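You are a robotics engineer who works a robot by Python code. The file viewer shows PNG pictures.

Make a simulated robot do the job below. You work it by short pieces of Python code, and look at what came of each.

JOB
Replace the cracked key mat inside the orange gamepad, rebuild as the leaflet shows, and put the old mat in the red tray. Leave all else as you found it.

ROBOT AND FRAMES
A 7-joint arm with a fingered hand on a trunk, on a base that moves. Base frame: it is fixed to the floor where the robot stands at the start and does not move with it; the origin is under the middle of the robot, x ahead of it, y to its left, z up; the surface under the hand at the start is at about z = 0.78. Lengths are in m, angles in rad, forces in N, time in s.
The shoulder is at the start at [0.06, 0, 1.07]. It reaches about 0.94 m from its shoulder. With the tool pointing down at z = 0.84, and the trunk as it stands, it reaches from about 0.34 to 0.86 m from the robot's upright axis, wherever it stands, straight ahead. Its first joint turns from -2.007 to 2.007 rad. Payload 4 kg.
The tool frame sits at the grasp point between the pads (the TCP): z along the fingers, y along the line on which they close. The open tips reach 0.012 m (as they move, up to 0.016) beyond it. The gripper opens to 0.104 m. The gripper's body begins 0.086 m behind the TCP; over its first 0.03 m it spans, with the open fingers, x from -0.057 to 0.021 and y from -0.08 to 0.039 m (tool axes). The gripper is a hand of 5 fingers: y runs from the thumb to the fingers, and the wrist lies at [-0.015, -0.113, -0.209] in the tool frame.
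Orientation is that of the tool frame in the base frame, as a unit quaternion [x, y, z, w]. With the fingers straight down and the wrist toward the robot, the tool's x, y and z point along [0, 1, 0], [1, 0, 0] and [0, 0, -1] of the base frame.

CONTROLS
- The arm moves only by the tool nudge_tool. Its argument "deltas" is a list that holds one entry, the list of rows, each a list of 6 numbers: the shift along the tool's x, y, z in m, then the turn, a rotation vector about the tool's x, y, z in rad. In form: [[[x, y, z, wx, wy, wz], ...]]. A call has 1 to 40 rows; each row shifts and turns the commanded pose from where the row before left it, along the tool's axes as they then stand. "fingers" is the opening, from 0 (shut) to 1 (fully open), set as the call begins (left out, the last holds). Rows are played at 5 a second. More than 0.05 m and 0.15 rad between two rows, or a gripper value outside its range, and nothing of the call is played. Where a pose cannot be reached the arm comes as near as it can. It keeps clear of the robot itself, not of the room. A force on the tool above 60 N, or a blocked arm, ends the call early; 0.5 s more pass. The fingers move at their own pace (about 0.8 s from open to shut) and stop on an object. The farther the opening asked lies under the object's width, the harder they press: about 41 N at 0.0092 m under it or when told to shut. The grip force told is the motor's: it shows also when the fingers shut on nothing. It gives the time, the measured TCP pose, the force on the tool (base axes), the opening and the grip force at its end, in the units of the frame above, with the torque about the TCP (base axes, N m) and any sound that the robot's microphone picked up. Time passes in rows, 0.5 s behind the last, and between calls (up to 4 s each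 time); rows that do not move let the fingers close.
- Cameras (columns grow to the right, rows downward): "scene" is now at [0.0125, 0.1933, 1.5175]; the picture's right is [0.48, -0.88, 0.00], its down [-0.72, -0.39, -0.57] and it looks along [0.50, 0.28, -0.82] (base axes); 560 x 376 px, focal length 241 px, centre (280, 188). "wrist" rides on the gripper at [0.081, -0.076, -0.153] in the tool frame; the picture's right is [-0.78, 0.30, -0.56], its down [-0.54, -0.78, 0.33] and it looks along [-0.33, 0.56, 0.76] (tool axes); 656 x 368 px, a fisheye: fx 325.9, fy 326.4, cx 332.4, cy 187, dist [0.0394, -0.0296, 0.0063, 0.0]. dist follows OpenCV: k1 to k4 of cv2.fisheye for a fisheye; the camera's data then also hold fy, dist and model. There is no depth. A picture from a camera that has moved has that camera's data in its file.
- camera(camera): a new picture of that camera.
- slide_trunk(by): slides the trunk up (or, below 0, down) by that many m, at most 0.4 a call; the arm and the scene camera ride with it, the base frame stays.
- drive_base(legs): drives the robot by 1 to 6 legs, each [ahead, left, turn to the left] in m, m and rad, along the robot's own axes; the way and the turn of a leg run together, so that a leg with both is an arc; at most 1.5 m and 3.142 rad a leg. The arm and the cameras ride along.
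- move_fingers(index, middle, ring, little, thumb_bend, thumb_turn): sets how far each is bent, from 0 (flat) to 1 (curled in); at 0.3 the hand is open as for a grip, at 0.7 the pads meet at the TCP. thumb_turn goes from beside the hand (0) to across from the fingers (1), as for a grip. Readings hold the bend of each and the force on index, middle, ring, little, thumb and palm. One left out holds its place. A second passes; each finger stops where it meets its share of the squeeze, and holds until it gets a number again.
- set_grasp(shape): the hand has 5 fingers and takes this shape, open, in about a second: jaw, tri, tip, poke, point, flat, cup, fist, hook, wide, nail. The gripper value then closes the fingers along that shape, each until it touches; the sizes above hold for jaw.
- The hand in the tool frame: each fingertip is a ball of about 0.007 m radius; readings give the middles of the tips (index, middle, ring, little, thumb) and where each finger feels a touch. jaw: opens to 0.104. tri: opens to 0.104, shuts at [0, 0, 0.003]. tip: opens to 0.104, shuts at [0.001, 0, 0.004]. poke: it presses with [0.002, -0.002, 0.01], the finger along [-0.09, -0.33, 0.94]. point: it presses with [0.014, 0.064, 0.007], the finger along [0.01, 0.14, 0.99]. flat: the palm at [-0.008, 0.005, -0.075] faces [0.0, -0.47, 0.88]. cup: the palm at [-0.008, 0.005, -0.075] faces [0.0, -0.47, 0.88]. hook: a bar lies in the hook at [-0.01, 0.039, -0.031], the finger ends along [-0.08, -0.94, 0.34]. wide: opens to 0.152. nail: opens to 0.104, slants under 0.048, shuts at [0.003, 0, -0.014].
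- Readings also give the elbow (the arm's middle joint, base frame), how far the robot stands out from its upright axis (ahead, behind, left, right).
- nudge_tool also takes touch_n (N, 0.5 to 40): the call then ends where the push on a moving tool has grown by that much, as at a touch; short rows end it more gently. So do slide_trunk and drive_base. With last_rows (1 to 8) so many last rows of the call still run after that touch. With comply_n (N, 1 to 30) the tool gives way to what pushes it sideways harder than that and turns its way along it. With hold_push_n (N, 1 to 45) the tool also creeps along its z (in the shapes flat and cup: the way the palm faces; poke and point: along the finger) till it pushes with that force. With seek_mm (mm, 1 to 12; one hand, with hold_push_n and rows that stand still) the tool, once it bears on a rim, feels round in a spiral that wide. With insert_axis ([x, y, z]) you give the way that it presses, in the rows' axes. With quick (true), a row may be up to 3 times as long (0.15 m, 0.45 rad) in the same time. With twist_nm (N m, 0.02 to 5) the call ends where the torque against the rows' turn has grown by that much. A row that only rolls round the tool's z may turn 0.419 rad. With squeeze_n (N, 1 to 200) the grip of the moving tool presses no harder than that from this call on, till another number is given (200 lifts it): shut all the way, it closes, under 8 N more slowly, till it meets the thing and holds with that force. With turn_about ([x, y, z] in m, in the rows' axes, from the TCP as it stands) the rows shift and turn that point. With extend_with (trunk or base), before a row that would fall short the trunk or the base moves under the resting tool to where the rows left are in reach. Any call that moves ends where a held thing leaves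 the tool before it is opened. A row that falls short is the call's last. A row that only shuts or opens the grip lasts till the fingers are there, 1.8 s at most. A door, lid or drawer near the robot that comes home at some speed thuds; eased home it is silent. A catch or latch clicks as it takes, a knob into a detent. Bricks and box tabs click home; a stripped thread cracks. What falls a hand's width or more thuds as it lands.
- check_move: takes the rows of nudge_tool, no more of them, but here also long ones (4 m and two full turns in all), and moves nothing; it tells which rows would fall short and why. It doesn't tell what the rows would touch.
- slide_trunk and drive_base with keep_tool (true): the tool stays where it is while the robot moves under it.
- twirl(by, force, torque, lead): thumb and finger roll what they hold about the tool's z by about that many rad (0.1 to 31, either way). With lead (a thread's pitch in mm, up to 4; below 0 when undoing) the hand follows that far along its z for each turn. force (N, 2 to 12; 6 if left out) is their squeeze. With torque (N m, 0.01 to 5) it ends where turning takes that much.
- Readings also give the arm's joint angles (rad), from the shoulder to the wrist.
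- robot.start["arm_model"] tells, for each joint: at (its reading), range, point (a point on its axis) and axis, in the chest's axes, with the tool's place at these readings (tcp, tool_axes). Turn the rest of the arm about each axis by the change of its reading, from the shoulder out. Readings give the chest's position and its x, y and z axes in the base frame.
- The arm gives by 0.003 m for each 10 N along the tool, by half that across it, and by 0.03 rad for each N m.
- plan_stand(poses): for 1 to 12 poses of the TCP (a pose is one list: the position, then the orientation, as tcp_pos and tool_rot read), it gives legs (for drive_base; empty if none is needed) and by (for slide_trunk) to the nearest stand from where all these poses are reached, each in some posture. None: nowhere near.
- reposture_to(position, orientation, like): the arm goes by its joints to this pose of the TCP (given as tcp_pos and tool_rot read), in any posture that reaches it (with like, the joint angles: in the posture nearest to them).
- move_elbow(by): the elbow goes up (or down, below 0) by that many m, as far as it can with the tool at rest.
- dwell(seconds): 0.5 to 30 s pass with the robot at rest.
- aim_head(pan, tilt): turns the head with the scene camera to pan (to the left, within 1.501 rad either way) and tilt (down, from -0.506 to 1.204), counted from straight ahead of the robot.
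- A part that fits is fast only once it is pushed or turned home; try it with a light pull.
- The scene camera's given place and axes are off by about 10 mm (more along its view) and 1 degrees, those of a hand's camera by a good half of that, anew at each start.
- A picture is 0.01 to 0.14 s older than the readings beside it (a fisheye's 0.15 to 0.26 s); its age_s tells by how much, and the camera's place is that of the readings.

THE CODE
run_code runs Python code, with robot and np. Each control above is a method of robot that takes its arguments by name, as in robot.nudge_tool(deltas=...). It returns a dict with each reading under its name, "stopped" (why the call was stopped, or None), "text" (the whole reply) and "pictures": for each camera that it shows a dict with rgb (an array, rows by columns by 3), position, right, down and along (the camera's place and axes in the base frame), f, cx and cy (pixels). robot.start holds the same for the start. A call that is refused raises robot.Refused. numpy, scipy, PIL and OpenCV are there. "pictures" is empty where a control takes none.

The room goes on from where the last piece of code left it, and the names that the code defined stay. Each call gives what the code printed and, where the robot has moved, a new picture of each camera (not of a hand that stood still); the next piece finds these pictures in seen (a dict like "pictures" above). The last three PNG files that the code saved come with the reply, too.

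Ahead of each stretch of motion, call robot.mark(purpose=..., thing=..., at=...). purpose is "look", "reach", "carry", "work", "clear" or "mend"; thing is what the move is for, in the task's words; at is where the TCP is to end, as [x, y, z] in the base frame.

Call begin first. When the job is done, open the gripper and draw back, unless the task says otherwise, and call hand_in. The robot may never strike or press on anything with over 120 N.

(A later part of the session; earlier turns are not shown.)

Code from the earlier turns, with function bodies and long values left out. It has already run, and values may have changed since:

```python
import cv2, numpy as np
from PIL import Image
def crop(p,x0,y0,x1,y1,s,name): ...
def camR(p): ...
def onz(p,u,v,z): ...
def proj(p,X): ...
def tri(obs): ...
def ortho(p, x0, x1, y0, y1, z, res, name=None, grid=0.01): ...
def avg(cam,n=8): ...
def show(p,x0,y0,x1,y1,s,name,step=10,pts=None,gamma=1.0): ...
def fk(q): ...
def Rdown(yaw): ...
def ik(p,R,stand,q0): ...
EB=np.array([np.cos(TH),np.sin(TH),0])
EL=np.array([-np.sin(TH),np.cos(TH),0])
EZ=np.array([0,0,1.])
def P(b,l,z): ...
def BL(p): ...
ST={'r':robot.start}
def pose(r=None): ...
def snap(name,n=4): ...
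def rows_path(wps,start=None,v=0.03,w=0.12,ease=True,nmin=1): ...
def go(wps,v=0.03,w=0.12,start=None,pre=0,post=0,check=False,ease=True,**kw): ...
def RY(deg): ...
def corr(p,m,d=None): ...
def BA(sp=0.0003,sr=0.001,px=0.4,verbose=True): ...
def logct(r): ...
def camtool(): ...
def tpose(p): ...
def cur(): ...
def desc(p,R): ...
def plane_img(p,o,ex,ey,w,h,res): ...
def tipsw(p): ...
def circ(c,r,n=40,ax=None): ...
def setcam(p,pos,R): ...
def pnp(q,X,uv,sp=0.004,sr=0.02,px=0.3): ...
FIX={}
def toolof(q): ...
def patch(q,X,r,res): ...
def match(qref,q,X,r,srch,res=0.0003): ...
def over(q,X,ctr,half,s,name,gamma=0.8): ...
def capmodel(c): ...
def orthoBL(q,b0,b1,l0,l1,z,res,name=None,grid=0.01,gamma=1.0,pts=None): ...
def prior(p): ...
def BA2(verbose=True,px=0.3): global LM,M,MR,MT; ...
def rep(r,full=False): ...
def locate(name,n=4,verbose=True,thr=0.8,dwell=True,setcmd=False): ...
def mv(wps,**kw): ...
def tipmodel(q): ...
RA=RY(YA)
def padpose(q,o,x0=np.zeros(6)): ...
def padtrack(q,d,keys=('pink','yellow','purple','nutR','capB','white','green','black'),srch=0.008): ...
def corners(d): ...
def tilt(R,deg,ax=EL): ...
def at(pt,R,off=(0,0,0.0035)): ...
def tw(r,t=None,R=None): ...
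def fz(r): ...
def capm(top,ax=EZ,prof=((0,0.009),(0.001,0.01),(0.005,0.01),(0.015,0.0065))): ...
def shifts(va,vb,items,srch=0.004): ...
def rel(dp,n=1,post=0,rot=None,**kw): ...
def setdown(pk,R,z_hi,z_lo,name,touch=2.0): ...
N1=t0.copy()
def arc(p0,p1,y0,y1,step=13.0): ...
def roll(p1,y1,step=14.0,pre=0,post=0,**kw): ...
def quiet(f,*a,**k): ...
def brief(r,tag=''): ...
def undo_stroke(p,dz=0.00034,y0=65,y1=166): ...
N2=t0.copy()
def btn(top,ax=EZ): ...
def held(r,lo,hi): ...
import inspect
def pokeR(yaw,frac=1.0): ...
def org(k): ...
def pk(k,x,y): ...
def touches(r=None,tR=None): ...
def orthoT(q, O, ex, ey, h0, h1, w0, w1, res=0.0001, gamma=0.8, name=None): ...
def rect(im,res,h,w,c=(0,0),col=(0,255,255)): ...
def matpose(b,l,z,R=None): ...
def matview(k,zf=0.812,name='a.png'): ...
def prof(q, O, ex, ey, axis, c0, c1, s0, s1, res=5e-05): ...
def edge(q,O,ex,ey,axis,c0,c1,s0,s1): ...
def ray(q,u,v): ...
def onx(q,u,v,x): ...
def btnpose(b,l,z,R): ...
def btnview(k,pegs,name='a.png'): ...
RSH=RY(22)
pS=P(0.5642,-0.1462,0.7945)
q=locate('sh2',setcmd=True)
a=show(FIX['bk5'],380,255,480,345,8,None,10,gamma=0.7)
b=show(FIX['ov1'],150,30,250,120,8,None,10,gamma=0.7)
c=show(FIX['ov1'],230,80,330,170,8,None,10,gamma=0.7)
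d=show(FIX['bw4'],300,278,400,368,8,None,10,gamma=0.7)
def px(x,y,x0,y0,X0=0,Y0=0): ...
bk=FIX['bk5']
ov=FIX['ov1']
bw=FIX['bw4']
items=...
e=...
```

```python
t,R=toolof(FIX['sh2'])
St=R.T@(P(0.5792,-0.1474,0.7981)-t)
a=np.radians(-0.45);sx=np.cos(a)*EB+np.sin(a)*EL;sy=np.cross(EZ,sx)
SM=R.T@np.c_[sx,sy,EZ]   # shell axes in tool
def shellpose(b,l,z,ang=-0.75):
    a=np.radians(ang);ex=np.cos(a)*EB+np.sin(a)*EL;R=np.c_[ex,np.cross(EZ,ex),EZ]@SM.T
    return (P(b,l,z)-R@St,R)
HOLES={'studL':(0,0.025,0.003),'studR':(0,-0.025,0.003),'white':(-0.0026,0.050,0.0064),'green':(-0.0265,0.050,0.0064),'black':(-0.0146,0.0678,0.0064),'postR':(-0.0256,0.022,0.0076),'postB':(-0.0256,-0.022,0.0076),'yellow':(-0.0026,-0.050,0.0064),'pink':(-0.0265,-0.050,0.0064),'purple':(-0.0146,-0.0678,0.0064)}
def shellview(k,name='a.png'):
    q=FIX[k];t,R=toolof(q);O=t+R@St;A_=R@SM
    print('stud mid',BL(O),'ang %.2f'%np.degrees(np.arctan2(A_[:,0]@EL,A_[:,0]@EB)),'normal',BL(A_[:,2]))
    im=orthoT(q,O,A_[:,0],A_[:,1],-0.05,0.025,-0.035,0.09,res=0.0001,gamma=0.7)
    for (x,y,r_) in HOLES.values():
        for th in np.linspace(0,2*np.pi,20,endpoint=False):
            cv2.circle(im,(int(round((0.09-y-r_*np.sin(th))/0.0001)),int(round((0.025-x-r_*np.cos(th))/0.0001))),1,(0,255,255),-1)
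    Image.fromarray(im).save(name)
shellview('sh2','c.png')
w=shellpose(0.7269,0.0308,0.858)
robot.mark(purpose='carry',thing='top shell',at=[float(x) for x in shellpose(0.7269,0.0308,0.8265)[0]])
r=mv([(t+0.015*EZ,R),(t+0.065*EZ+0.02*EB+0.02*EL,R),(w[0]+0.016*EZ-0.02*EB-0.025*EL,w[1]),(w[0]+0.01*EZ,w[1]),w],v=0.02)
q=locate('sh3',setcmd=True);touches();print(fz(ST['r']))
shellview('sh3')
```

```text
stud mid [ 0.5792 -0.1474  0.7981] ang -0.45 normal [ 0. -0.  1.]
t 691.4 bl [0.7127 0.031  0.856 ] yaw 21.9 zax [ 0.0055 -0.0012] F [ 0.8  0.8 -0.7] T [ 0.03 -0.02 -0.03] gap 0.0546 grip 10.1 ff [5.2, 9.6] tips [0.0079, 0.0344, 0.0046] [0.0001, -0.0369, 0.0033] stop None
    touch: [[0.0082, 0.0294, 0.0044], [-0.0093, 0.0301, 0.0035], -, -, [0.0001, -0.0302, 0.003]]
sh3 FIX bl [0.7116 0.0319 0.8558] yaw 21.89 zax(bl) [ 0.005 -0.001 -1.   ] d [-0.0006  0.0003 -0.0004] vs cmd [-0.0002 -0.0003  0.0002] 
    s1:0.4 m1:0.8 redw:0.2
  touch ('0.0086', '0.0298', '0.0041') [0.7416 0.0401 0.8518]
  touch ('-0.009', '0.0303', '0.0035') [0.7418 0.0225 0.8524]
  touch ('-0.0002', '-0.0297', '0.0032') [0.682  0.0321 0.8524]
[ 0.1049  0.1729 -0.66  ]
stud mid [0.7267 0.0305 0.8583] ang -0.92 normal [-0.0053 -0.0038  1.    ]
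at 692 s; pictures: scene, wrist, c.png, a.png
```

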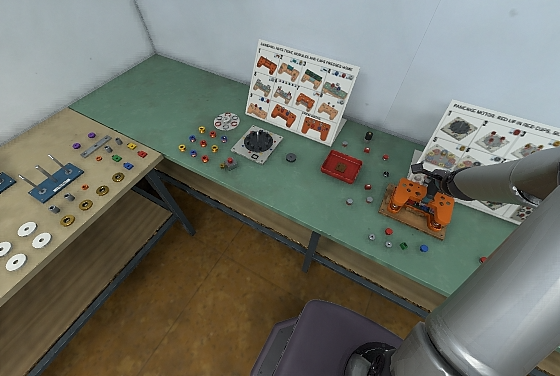

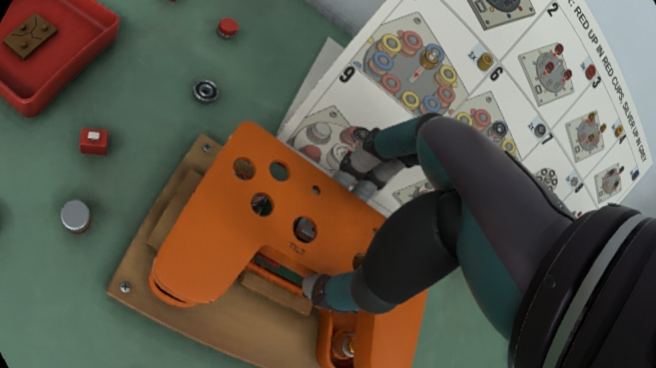

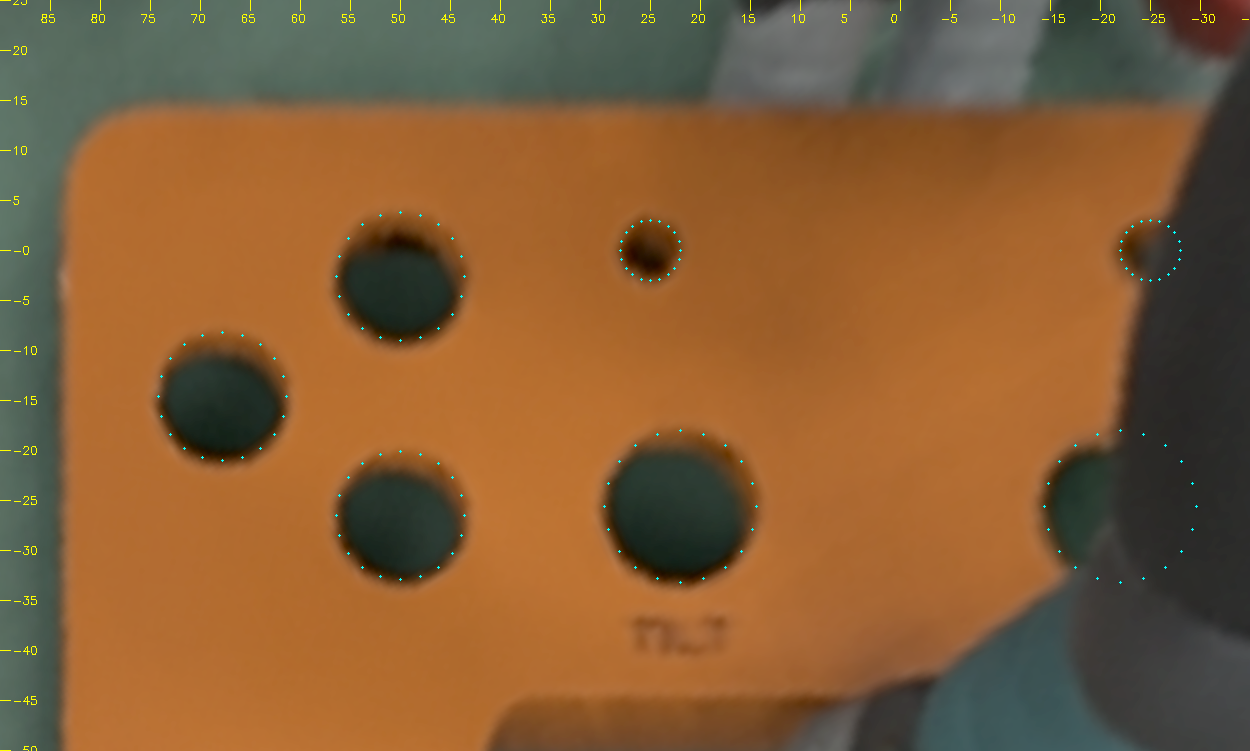

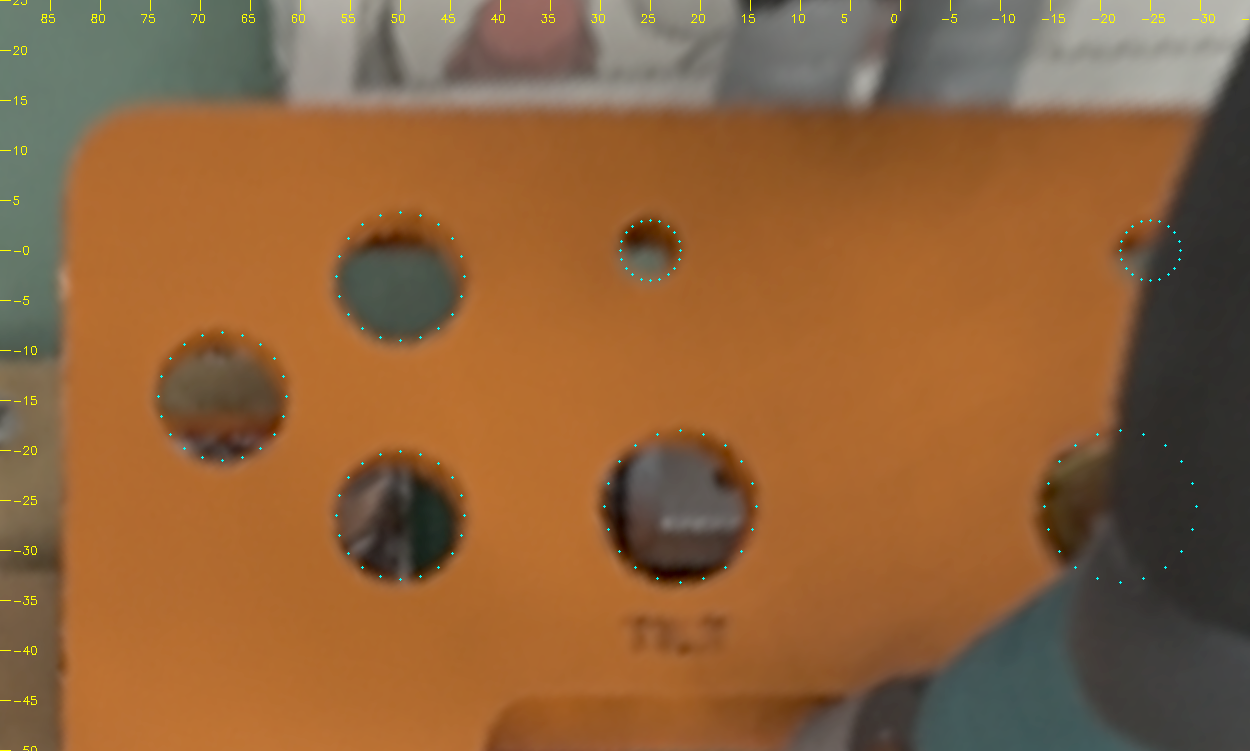

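```python
r=mv([shellpose(0.7269,0.0308,0.841)],v=0.003,ease=False,touch_n=3)
q=locate('sh4',setcmd=True);touches();print(fz(ST['r']))
shellview('sh4')
PADPTS={'studL':(0.7271,0.0558,0.8364,0.0022),'white':(0.7252,0.0804,0.8285,0.0057),'green':(0.7014,0.0819,0.8285,0.0057),'black':(0.7133,0.0989,0.8285,0.0057),'postR':(0.7018,0.0526,0.8325,0.0025)}
over(q,[circ(P(*v[:3]),v[3],16,EZ) for v in PADPTS.values()],P(0.713,0.075,0.835),60,8,'b.png',0.6)
```

```text
t 693.6 bl [0.7111 0.0309 0.8382] yaw 21.9 zax [-0.0028 -0.0066] F [ 0.4  0.4 -0.8] T [ 0.01 -0.01  0.02] gap 0.0546 grip 10.5 ff [5.3, 9.6] tips [0.0079, 0.0344, 0.0046] [0.0001, -0.0369, 0.0033] stop None
    touch: [[0.0084, 0.0301, 0.0035], [-0.0088, 0.0294, 0.004], -, -, [0.0, -0.0299, 0.003]]
sh4 FIX bl [0.7109 0.033  0.8384] yaw 21.91 zax(bl) [-0.0034 -0.0064 -1.    ] d [-0.0002  0.0013 -0.0003] vs cmd [-0.0009  0.0007 -0.0002] 
    s1:0.5 m1:0.9 redw:0.2
  touch ('0.0088', '0.0299', '0.0042') [0.7409 0.0413 0.834 ]
  touch ('-0.0092', '0.0296', '0.0041') [0.7404 0.0233 0.8342]
  touch ('0.0001', '-0.0304', '0.0033') [0.6805 0.0335 0.8352]
[ 0.3536 -0.1913 -0.76  ]
stud mid [0.726  0.0315 0.8408] ang -0.89 normal [0.0031 0.0016 1.    ]
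at 694 s; pictures: scene, wrist, a.png, b.png
```

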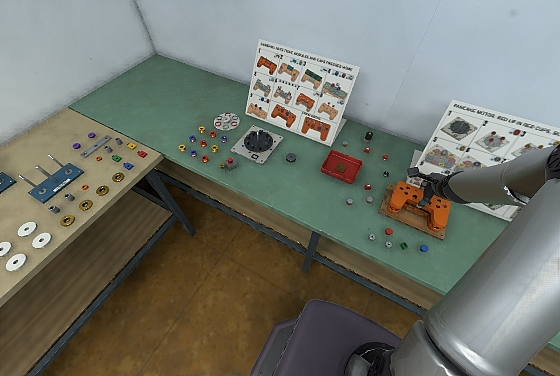

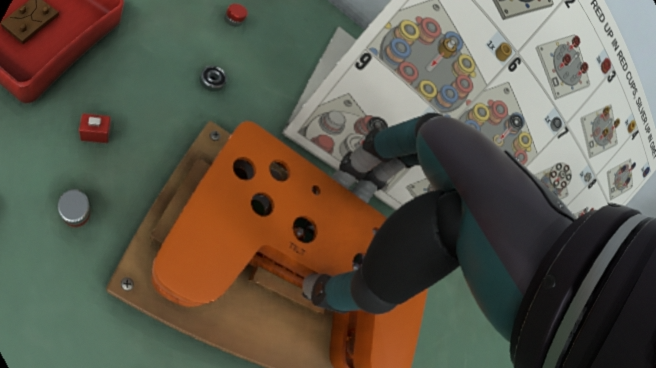

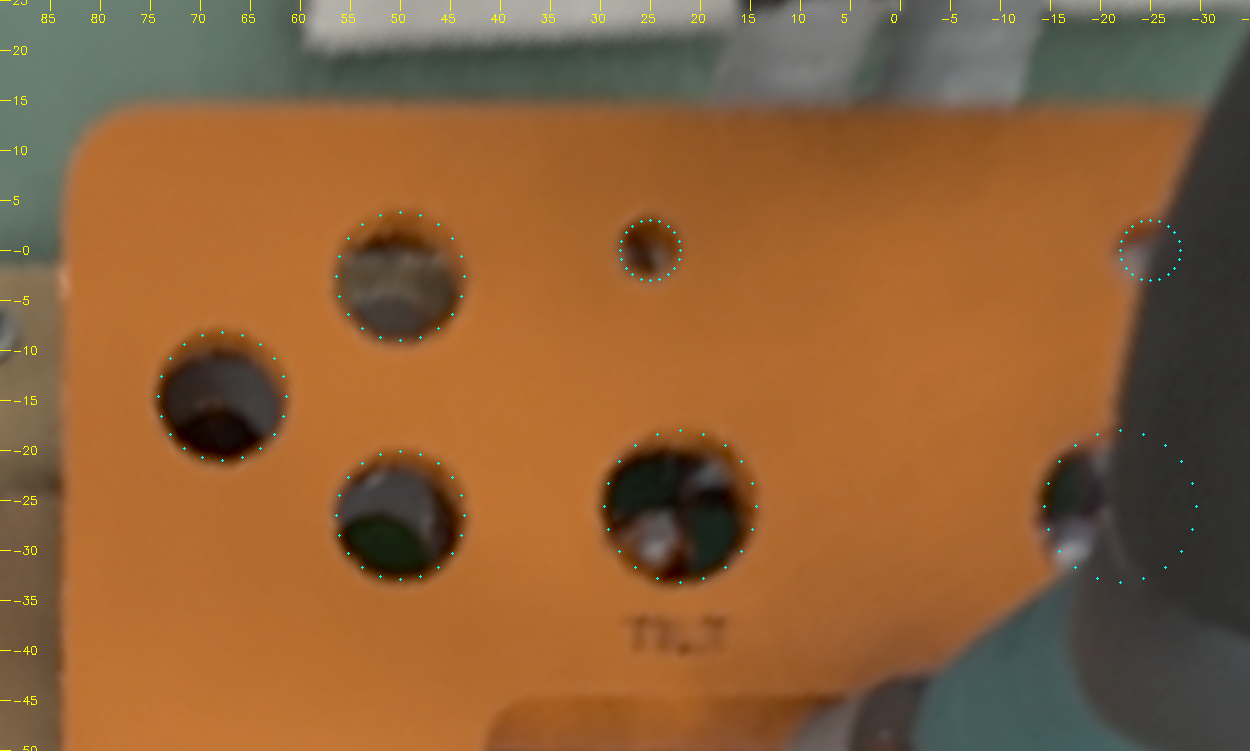

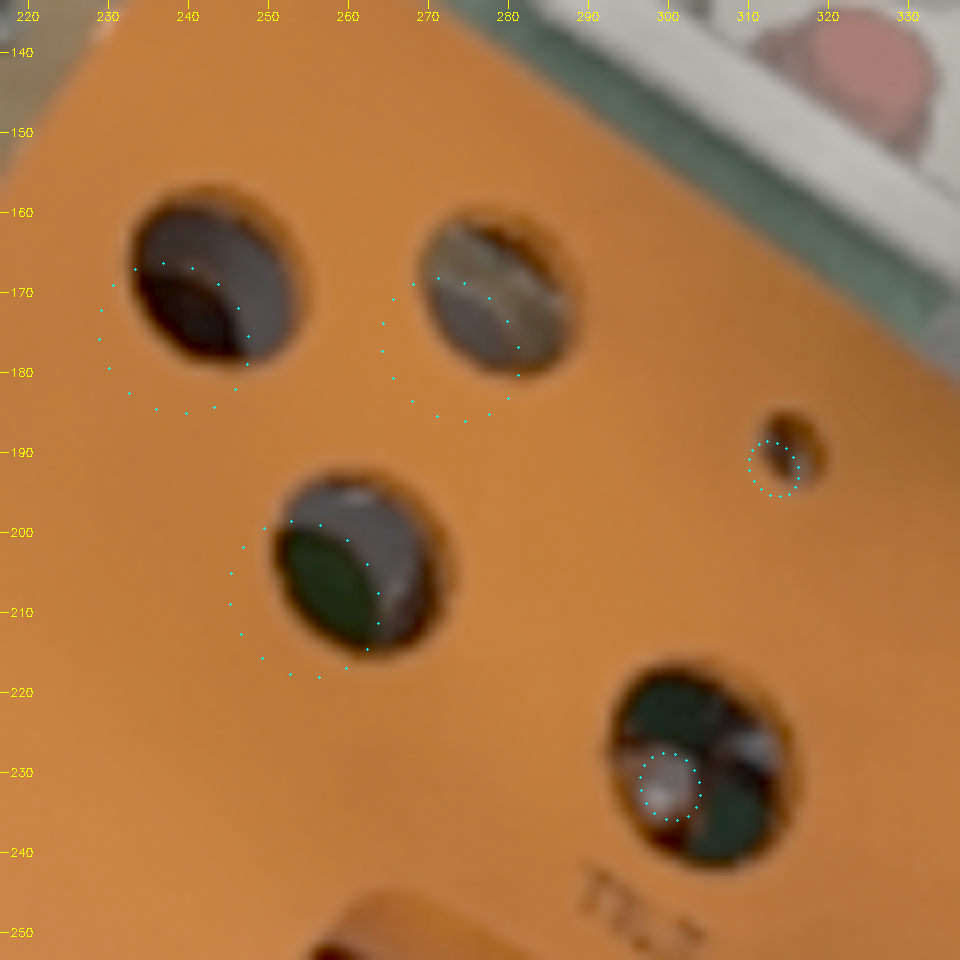

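```python
r=mv([shellpose(0.7267,0.0308,0.8398,-0.8),shellpose(0.7267,0.0308,0.8245,-0.8)],v=0.0013,ease=False,touch_n=3)
q=locate('sh5',setcmd=True);touches();print(fz(ST['r']))
shellview('sh5')
over(q,[circ(P(*v[:3]),v[3],16,EZ) for v in PADPTS.values()],P(0.713,0.075,0.83),60,8,'b.png',0.6)
```

```text
t 697.2 bl [0.7117 0.0304 0.8227] yaw 22.0 zax [-0.0028 -0.0066] F [0.5 0.1 0.9] T [0. 0. 0.] gap 0.0546 grip 10.4 ff [5.2, 9.7] tips [0.0079, 0.0344, 0.0046] [0.0001, -0.0369, 0.0033] stop None
    touch: [[0.0082, 0.0297, 0.0043], [-0.0088, 0.0299, 0.0041], -, -, [-0.0004, -0.0299, 0.0035]]
sh5 FIX bl [0.712  0.0323 0.8223] yaw 21.93 zax(bl) [-0.0024 -0.0059 -1.    ] d [-0.0004  0.0012 -0.0003] vs cmd [0.0003 0.     0.0003] 
    m1:0.2 redw:0.3
  touch ('0.008', '0.0306', '0.0038') [0.7427 0.0398 0.8184]
  touch ('-0.0091', '0.0299', '0.0041') [0.7417 0.0227 0.8182]
  touch ('0.0002', '-0.0309', '0.003') [0.6811 0.0329 0.8194]
[-0.1269  0.5517  0.54  ]
stud mid [0.7271 0.0308 0.8247] ang -0.87 normal [0.0021 0.0011 1.    ]
at 698 s; pictures: scene, wrist, a.png, b.png
```

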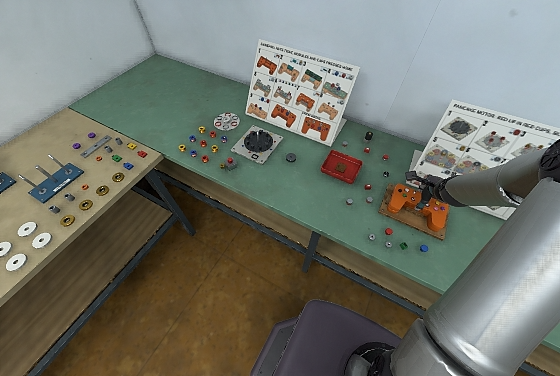

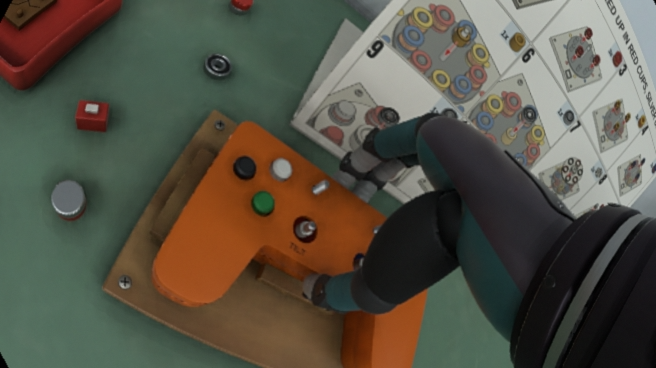

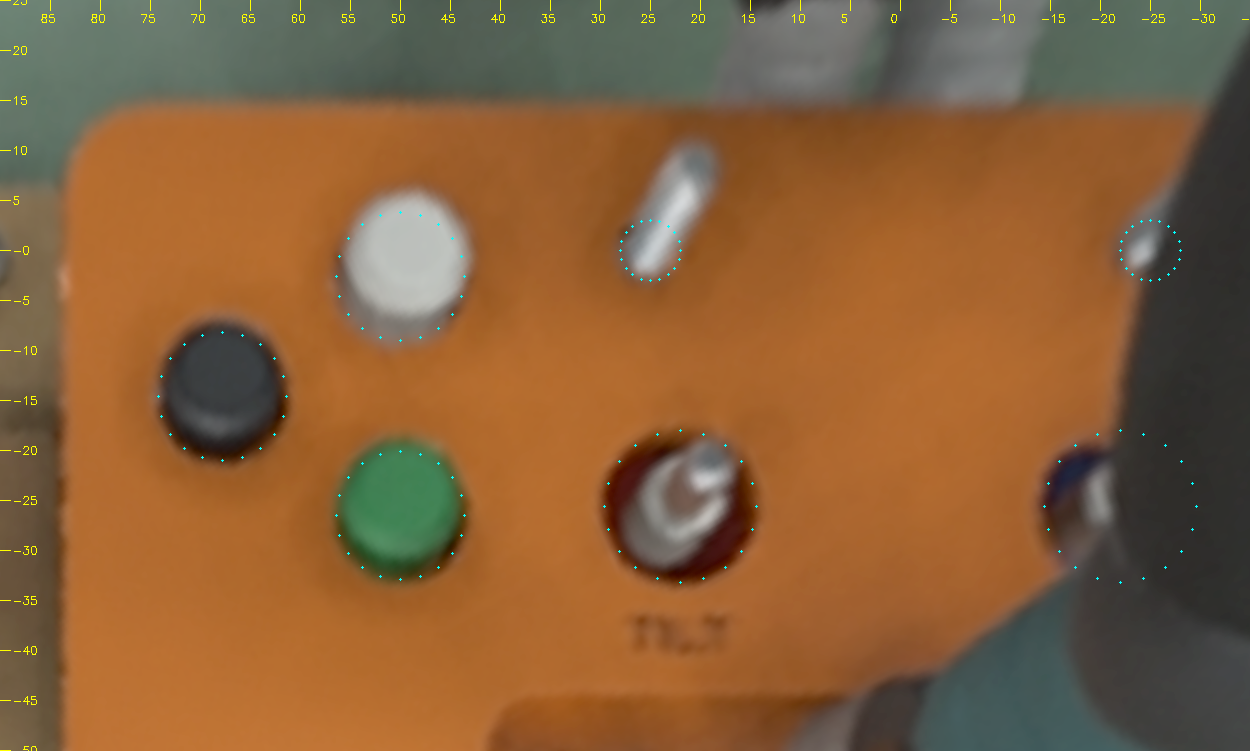

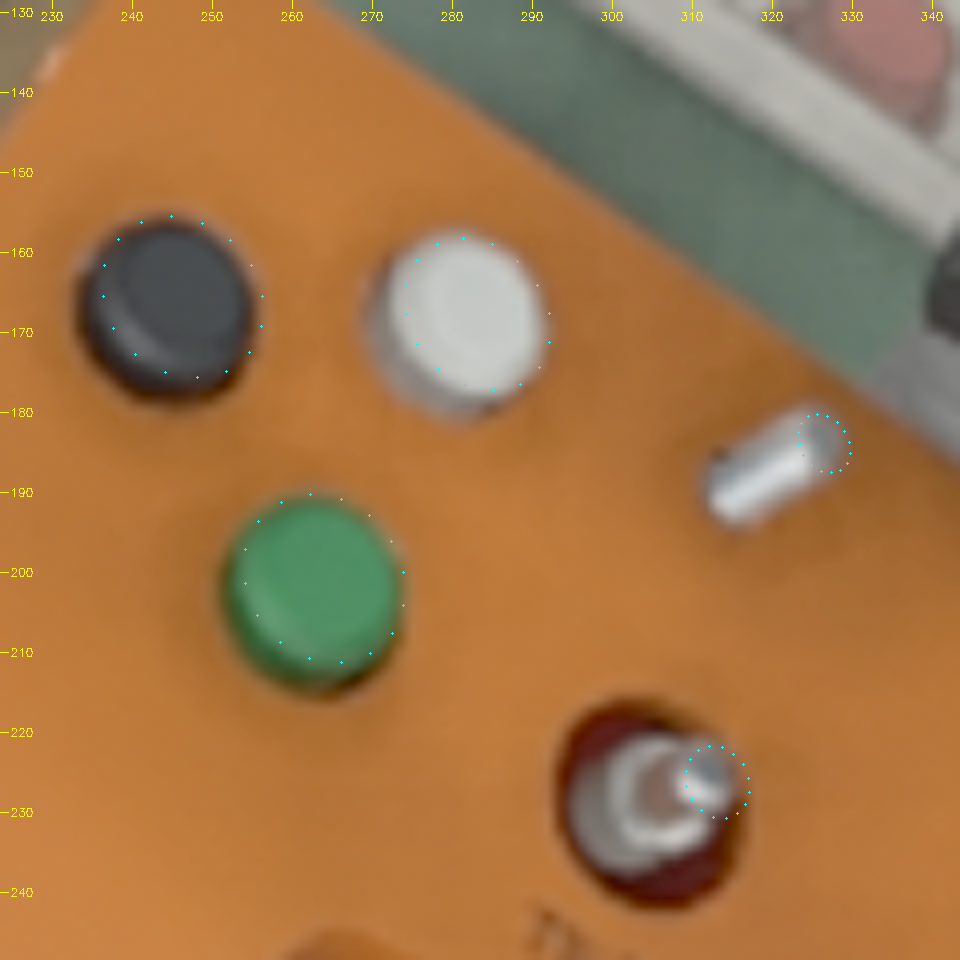

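```python
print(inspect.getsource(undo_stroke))
robot.mark(purpose='work',thing='top shell',at=[float(x) for x in ST['cmd'][0]-0.001*EZ])
r=rel(-0.002*EZ,n=2,post=1,touch_n=5)
q=locate('sh6',setcmd=True);print(fz(ST['r']));shellview('sh6')
print(type(N1),N1,N2)
```

```text
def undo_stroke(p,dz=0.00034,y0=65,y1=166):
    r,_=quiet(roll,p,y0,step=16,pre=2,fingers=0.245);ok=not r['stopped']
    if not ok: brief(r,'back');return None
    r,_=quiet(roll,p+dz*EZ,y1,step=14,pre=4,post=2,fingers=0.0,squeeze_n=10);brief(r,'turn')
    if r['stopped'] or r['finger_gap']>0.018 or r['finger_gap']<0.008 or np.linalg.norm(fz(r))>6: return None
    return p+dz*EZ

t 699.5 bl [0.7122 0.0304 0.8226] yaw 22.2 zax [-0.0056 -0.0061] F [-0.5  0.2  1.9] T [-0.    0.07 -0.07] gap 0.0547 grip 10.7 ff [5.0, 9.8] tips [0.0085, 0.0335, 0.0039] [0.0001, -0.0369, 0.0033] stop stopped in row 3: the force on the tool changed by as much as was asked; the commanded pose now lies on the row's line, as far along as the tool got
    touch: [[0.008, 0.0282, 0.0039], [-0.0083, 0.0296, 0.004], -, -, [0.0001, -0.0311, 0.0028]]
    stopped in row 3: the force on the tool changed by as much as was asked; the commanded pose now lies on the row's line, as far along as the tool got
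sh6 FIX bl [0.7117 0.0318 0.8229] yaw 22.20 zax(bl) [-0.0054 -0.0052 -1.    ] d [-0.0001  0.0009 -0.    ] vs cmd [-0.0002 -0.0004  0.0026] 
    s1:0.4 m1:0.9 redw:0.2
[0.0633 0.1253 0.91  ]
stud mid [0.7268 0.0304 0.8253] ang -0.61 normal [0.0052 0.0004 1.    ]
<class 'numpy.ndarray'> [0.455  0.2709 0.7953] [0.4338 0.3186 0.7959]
at 700 s; pictures: scene, wrist, a.png
```

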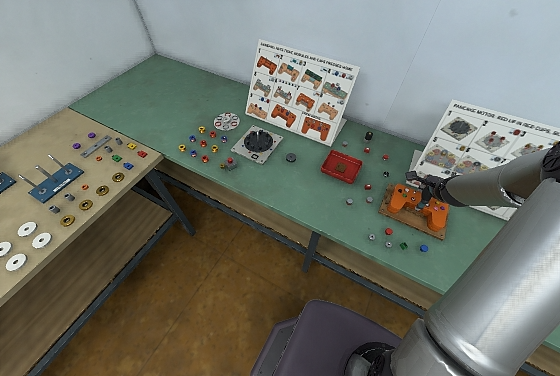

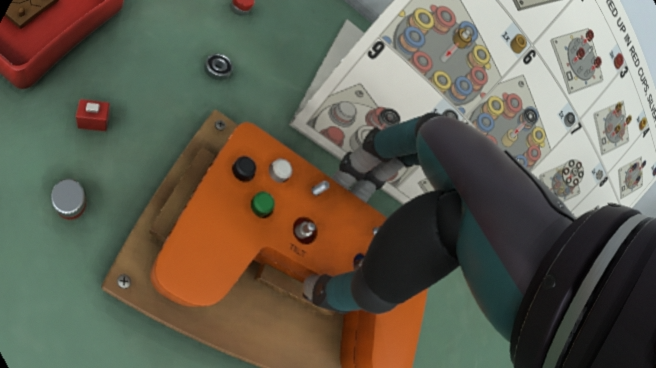

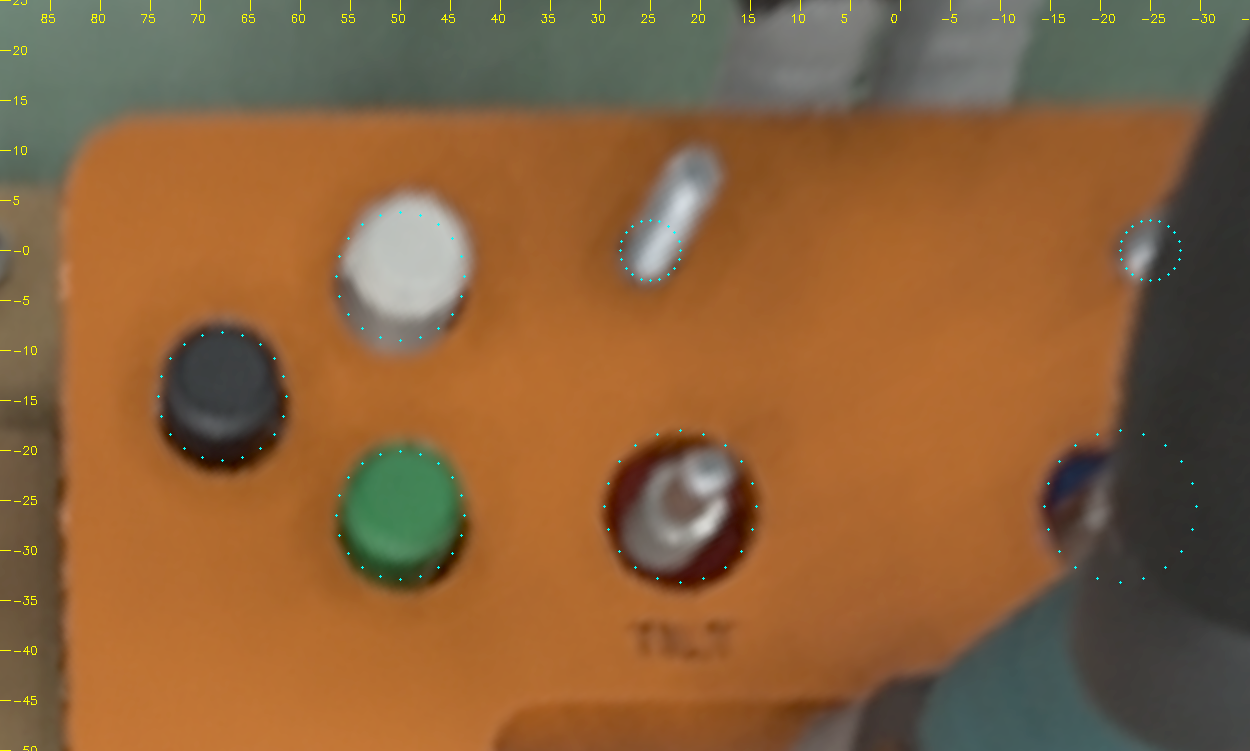

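```python
t,R=ST['cmd']
robot.mark(purpose='clear',thing='top shell',at=[float(x) for x in t+0.035*EZ])
r=mv([(t+0.012*EZ,R),(t+0.035*EZ,R)],v=0.012,pre=2,fingers=0.72)
robot.mark(purpose='reach',thing='right nut',at=[float(x) for x in P(0.524,0.0745,0.7945)])
r=mv([(P(0.68,0.035,0.868),RY(36)),(P(0.56,0.066,0.85),RY(100))],v=0.03,w=0.14)
r=rep(robot.set_grasp(shape='tip'))
q=locate('nt0',n=6,setcmd=True)
orthoBL(q,0.50,0.59,0.02,0.15,0.7935,0.0001,'a.png',0.005,0.8)
show(q,200,130,400,330,5,'b.png',20,gamma=0.8)
```

```text
t 702.3 bl [0.7135 0.0309 0.8573] yaw 22.3 zax [-0.0045 -0.0077] F [-0.2 -0.4 -1.5] T [-0.   -0.01  0.02] gap 0.0757 grip 0.0 ff [0.0, 0.1] tips [0.0084, 0.0439, 0.0043] [0.0003, -0.0468, 0.0031] stop None
t 705.6 bl [0.5611 0.0633 0.8484] yaw 100.1 zax [ 0.0057 -0.0018] F [ 0.1 -0.6  0.4] T [-0.   -0.01 -0.02] gap 0.0757 grip 0.1 ff [0.0, 0.0] tips [0.0084, 0.0439, 0.0043] [0.0003, -0.0468, 0.0031] stop None
t 706.5 bl [0.5617 0.0632 0.847 ] yaw 100.0 zax [ 0.0057 -0.0018] F [ 0.6 -0.2  0.6] T [-0.03  0.02  0.02] gap 0.0907 grip 0.1 ff [0.0, 0.1] tips [0.0002, 0.0582, 0.0023] [-0.0001, -0.0593, 0.0011] stop None
nt0 FIX bl [0.561  0.0639 0.8478] yaw 99.93 zax(bl) [ 0.0062 -0.001  -1.    ] d [ 0.      0.0005 -0.0002] vs cmd [ 0.001  -0.0021 -0.0022] 
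    spot1:0.0 m2:0.3 gchip:0.2
at 710 s; pictures: scene, wrist, a.png, b.png
```

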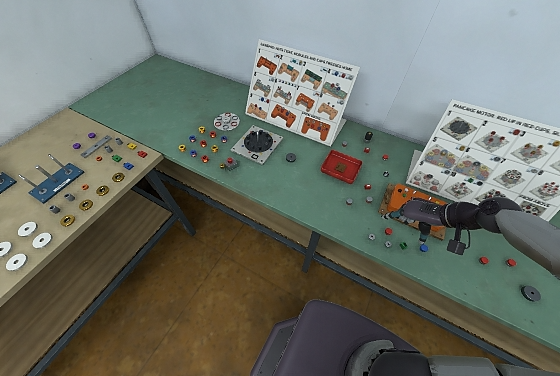

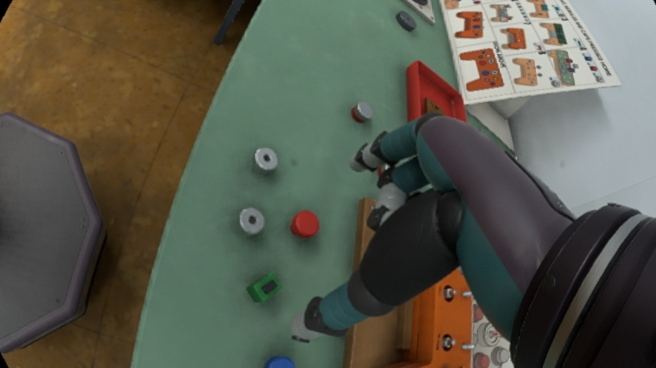

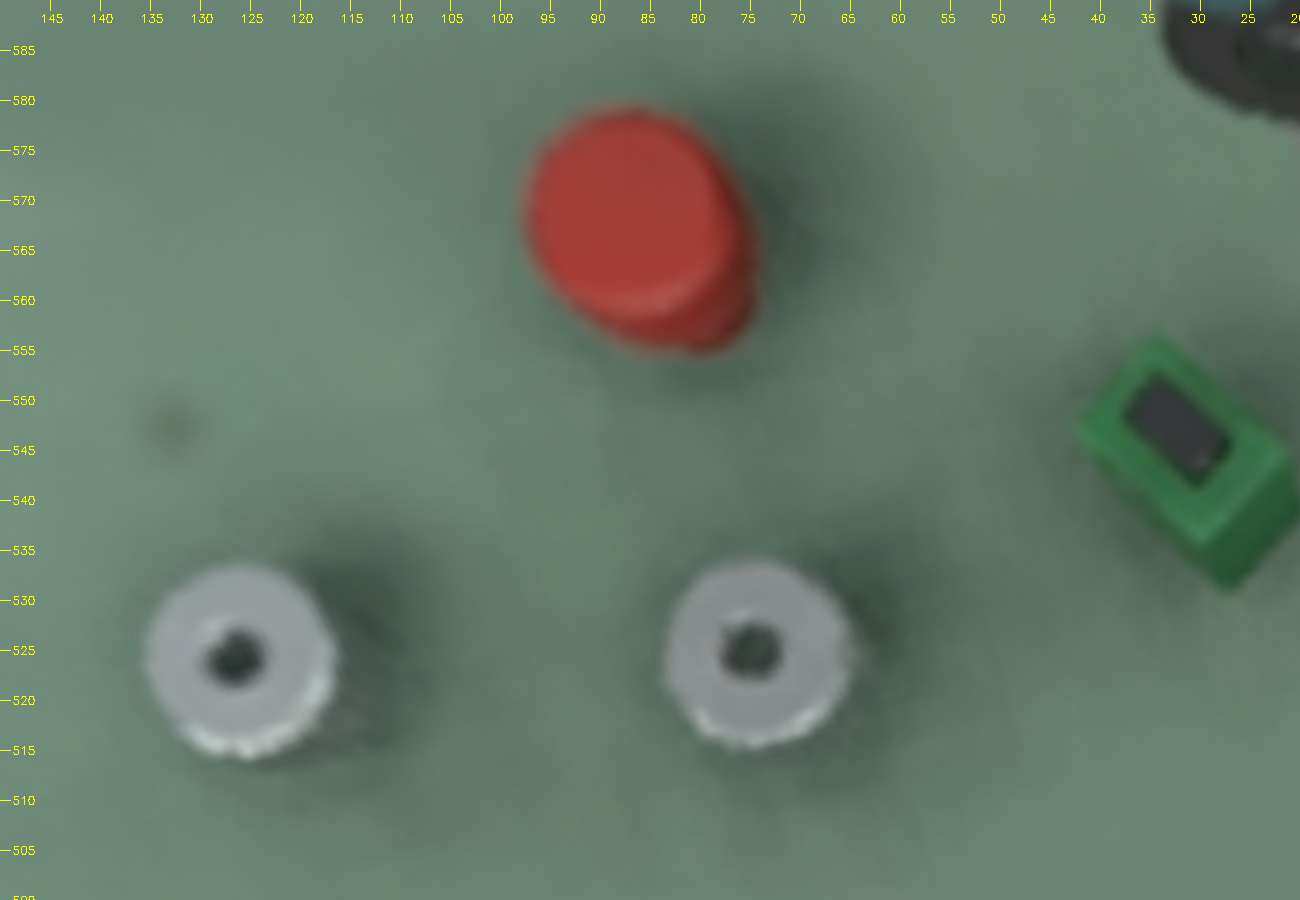

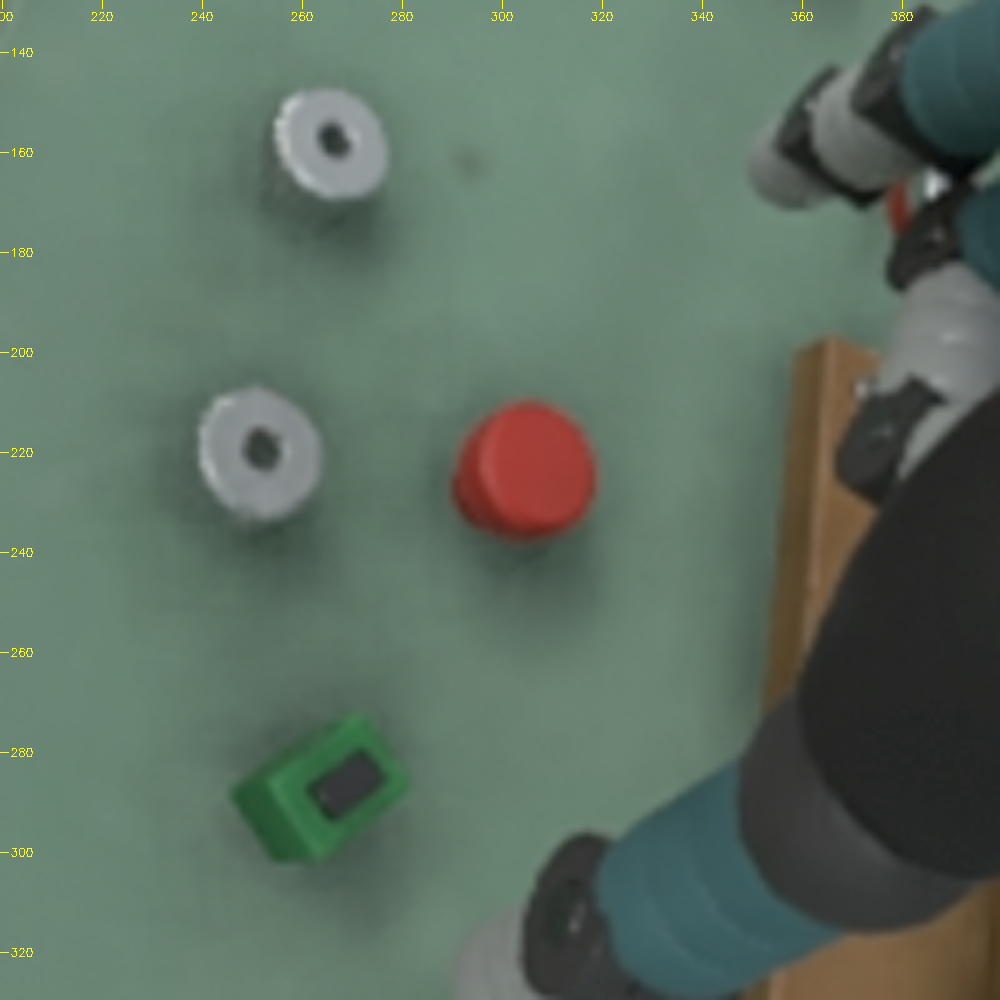

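```python
def holec(q,X,rad=0.006):
    # centroid of the dark bore near X in image q
    uv=proj(q,X);u0,v0=int(round(uv[0])),int(round(uv[1]));s=5
    im=q['rgb'][v0-s:v0+s+1,u0-s:u0+s+1].astype(float).mean(2);thr=(im.min()+np.percentile(im,75))/2
    w=np.clip(thr-im,0,None);vv,uu=np.mgrid[-s:s+1,-s:s+1];return (q,u0+(w*uu).sum()/w.sum(),v0+(w*vv).sum()/w.sum())
X1=P(0.5249,0.0746,0.7935);X2=P(0.5244,0.1264,0.7935)
a,e=tri([holec(FIX[k],X1) for k in ('nt0','ov1','bg1')]);print(BL(a),np.round(e,1).tolist())
b,e=tri([holec(FIX[k],X2) for k in ('nt0','bt0','bw1','bk1')]);print(BL(b),np.round(e,1).tolist())
NT1=P(0.5248,0.0745,0.7935)
def nutm(top,ax=EZ): return [circ(top,0.0094,28,ax),circ(top,0.003,10,ax),circ(top-0.0135*ax,0.0094,28,ax)]
RA=RY(112.7);pn=NT1+0.0008*EZ-RA@np.array([0.0004,-0.0003,0])
r=mv([(pn+0.024*EZ+0.003*EB,RA),(pn+0.009*EZ,RA),(pn,RA)],v=0.018,fingers=0.26)
q=locate('nt1',setcmd=True);print(fz(ST['r']));tw(ST['r'],*ST['fix'])
over(q,tipmodel(q)+nutm(NT1),NT1,45,9,'a.png',0.8);t,R=ST['fix'];print(R.T@(NT1-t))
```

```text
Traceback (most recent call last):
  File "code154", line 7, in <module>
    a,e=tri([holec(FIX[k],X1) for k in ('nt0','ov1','bg1')]);print(BL(a),np.round(e,1).tolist())
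             ~~~~~^^^^^^^^^^^
  File "code154", line 4, in holec
    im=q['rgb'][v0-s:v0+s+1,u0-s:u0+s+1].astype(float).mean(2);thr=(im.min()+np.percentile(im,75))/2
                                                                    ~~~~~~^^
ValueError: zero-size array to reduction operation minimum which has no identity
at 710 s; pictures: none, as the robot has not moved
```

```python
a,e=tri([holec(FIX[k],X1) for k in ('nt0','ov1')]);print(BL(a),np.round(e,1).tolist())
b,e=tri([holec(FIX[k],X2) for k in ('nt0','bt0','bw1','bk1')]);print(BL(b),np.round(e,1).tolist())
NT1=P(0.5248,0.0745,0.7935)
def nutm(top,ax=EZ): return [circ(top,0.0094,28,ax),circ(top,0.003,10,ax),circ(top-0.0135*ax,0.0094,28,ax)]
RA=RY(112.7);pn=NT1+0.0008*EZ-RA@np.array([0.0004,-0.0003,0])
r=mv([(pn+0.024*EZ+0.003*EB,RA),(pn+0.009*EZ,RA),(pn,RA)],v=0.018,fingers=0.26)
q=locate('nt1',setcmd=True);print(fz(ST['r']));tw(ST['r'],*ST['fix'])
over(q,tipmodel(q)+nutm(NT1),NT1,45,9,'a.png',0.8);t,R=ST['fix'];print(R.T@(NT1-t))
```

```text
[0.5247 0.0742 0.7941] [[0.0, 0.6], [-0.6, -0.1]]
[0.5239 0.126  0.7935] [[-0.2, 0.4], [-1.0, 0.2], [0.5, -0.2], [-0.1, -1.0]]
t 714.8 bl [0.5255 0.0743 0.7949] yaw 112.7 zax [-0.0004 -0.002 ] F [-0.  -0.5  0.4] T [ 0.02 -0.03  0.  ] gap 0.0297 grip 0.0 ff [0.1, 0.0] tips [0.0006, 0.0205, 0.0041] [-0.0002, -0.0214, 0.002] stop None
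nt1 FIX bl [0.5255 0.0741 0.7951] yaw 112.76 zax(bl) [-0.0004 -0.0022 -1.    ] d [0. 0. 0.] vs cmd [ 0.0003 -0.0007  0.0008] 
    
[-0.0303  0.3162 -0.1   ]
bend [0.6, 0.93, 0.95, 0.96, 0.59, 1.0] ff [0.0, 0.1, 0.0, 0.0, 0.1, 0.0] F [-0.3, 0.0, -0.2]
[[0.5249 0.0946 0.791 ]
 [0.5348 0.0705 0.8424]
 [0.5506 0.0676 0.8505]
 [0.5617 0.0659 0.8578]
 [0.5257 0.0527 0.7931]]
[0.0007 0.0004 0.0016]
at 715 s; pictures: scene, wrist, a.png
```

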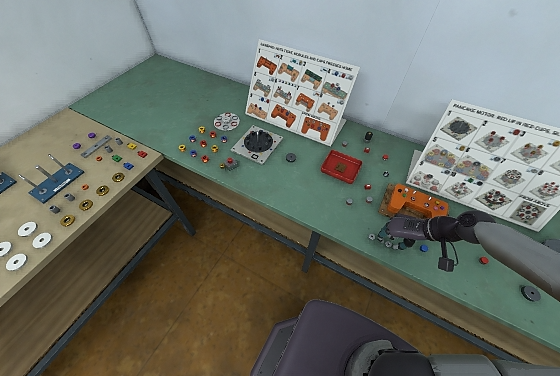

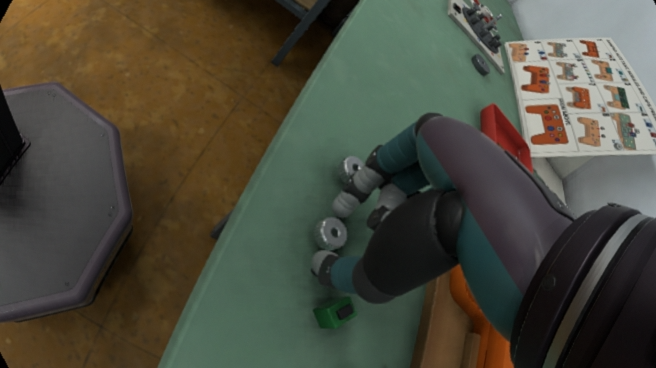

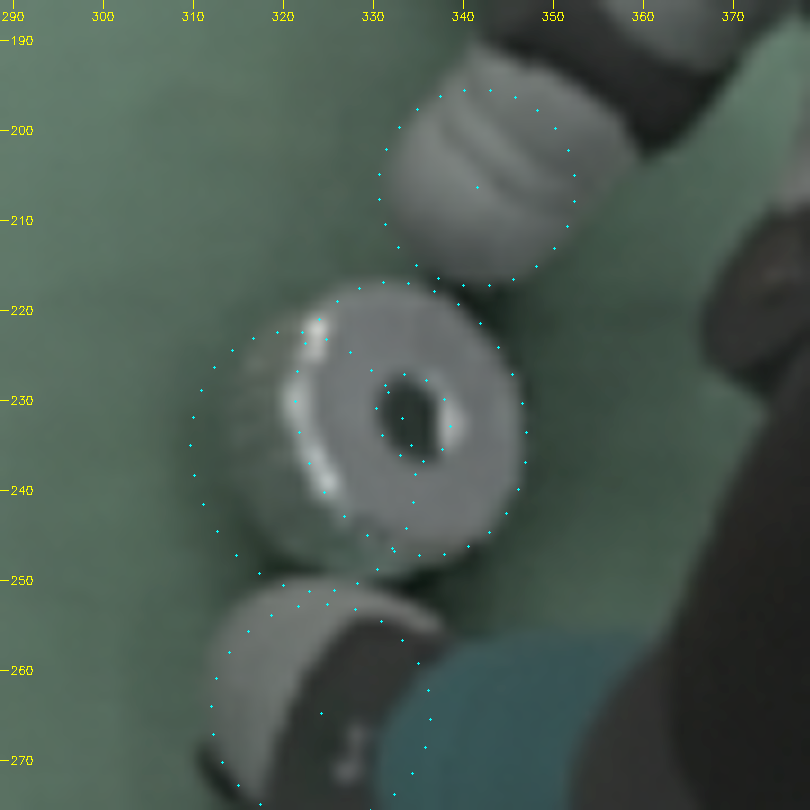

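```python
r=rel(-0.0013*EZ,n=1,post=3,fingers=0.0,squeeze_n=10)
q=locate('nt2',setcmd=True);touches();t,R=ST['fix']
assert held(ST['r'],0.015,0.023)
Nt=R.T@(NT1-t);Na=R.T@EZ;print(Nt)
over(q,tipmodel(q)+nutm(NT1),NT1,45,9,'c.png',0.8)
SR=P(0.7266,0.0058,0.8364);SL=P(0.7270,0.0558,0.8364)
R1=RY(162);w=(SR+(0.0135+0.016)*EZ-R1@Nt,R1)
robot.mark(purpose='carry',thing='right nut',at=[float(x) for x in SR+0.009*EZ])
r=mv([(t+0.015*EZ,R),(P(0.56,0.062,0.85),RY(120)),(w[0]+0.008*EZ-0.03*EB+0.008*EL,RY(156)),w],v=0.025,w=0.14)
q=locate('nt3',setcmd=True);touches();t,R=ST['fix']
over(q,nutm(t+R@Nt,R@Na)+[circ(S,0.0022,10,EZ) for S in (SR,SL)]+[circ(S-0.0112*EZ,0.003,10,EZ) for S in (SR,SL)],SR+0.01*EZ,55,8,'a.png',0.8)
```

```text
t 716.6 bl [0.5255 0.0747 0.7937] yaw 112.7 zax [-0.0004 -0.002 ] F [-0.5 -0.5  0.8] T [0.   0.01 0.  ] gap 0.0171 grip 10.6 ff [7.4, 7.3] tips [0.001, 0.0121, 0.0033] [-0.0003, -0.0146, 0.002] stop None
    mean force: [-0.21, 0.3, 0.15]
    touch: [[0.0017, 0.0083, 0.0027], -, -, -, [-0.0004, -0.0106, 0.002]]
nt2 FIX bl [0.526  0.0745 0.7937] yaw 112.76 zax(bl) [-0.0008 -0.0016 -1.    ] d [ 0.     -0.0005 -0.0001] vs cmd [ 0.0005  0.0004 -0.0001] 
    gchip:0.0
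  touch ('0.0016', '0.008', '0.0029') [0.5244 0.0825 0.7908]
  touch ('0.0016', '-0.0093', '0.0023') [0.5244 0.0652 0.7915]
[ 0.0012 -0.      0.0002]
t 720.1 bl [0.7268 0.008  0.8666] yaw 162.2 zax [0.0034 0.0029] F [0.5 0.3 0. ] T [ 0.01 -0.01  0.  ] gap 0.0163 grip 10.5 ff [8.4, 8.4] tips [0.001, 0.0121, 0.0033] [0.0017, -0.0146, 0.0021] stop None
    touch: [[0.0001, 0.0082, 0.003], -, -, -, [0.0013, -0.0101, 0.0017]]
nt3 FIX bl [0.7264 0.0081 0.8663] yaw 162.09 zax(bl) [ 0.0028  0.0014 -1.    ] d [-0.0005  0.0001  0.0005] vs cmd [-0.001   0.0014  0.0002] 
    spot1:0.2 spot2:0.1 gchip:0.1
  touch ('0.0011', '0.0077', '0.0029') [0.7198 0.0122 0.8634]
  touch ('0.0014', '-0.0094', '0.0022') [0.7326 0.0009 0.8641]
at 721 s; pictures: scene, wrist, c.png, a.png
```

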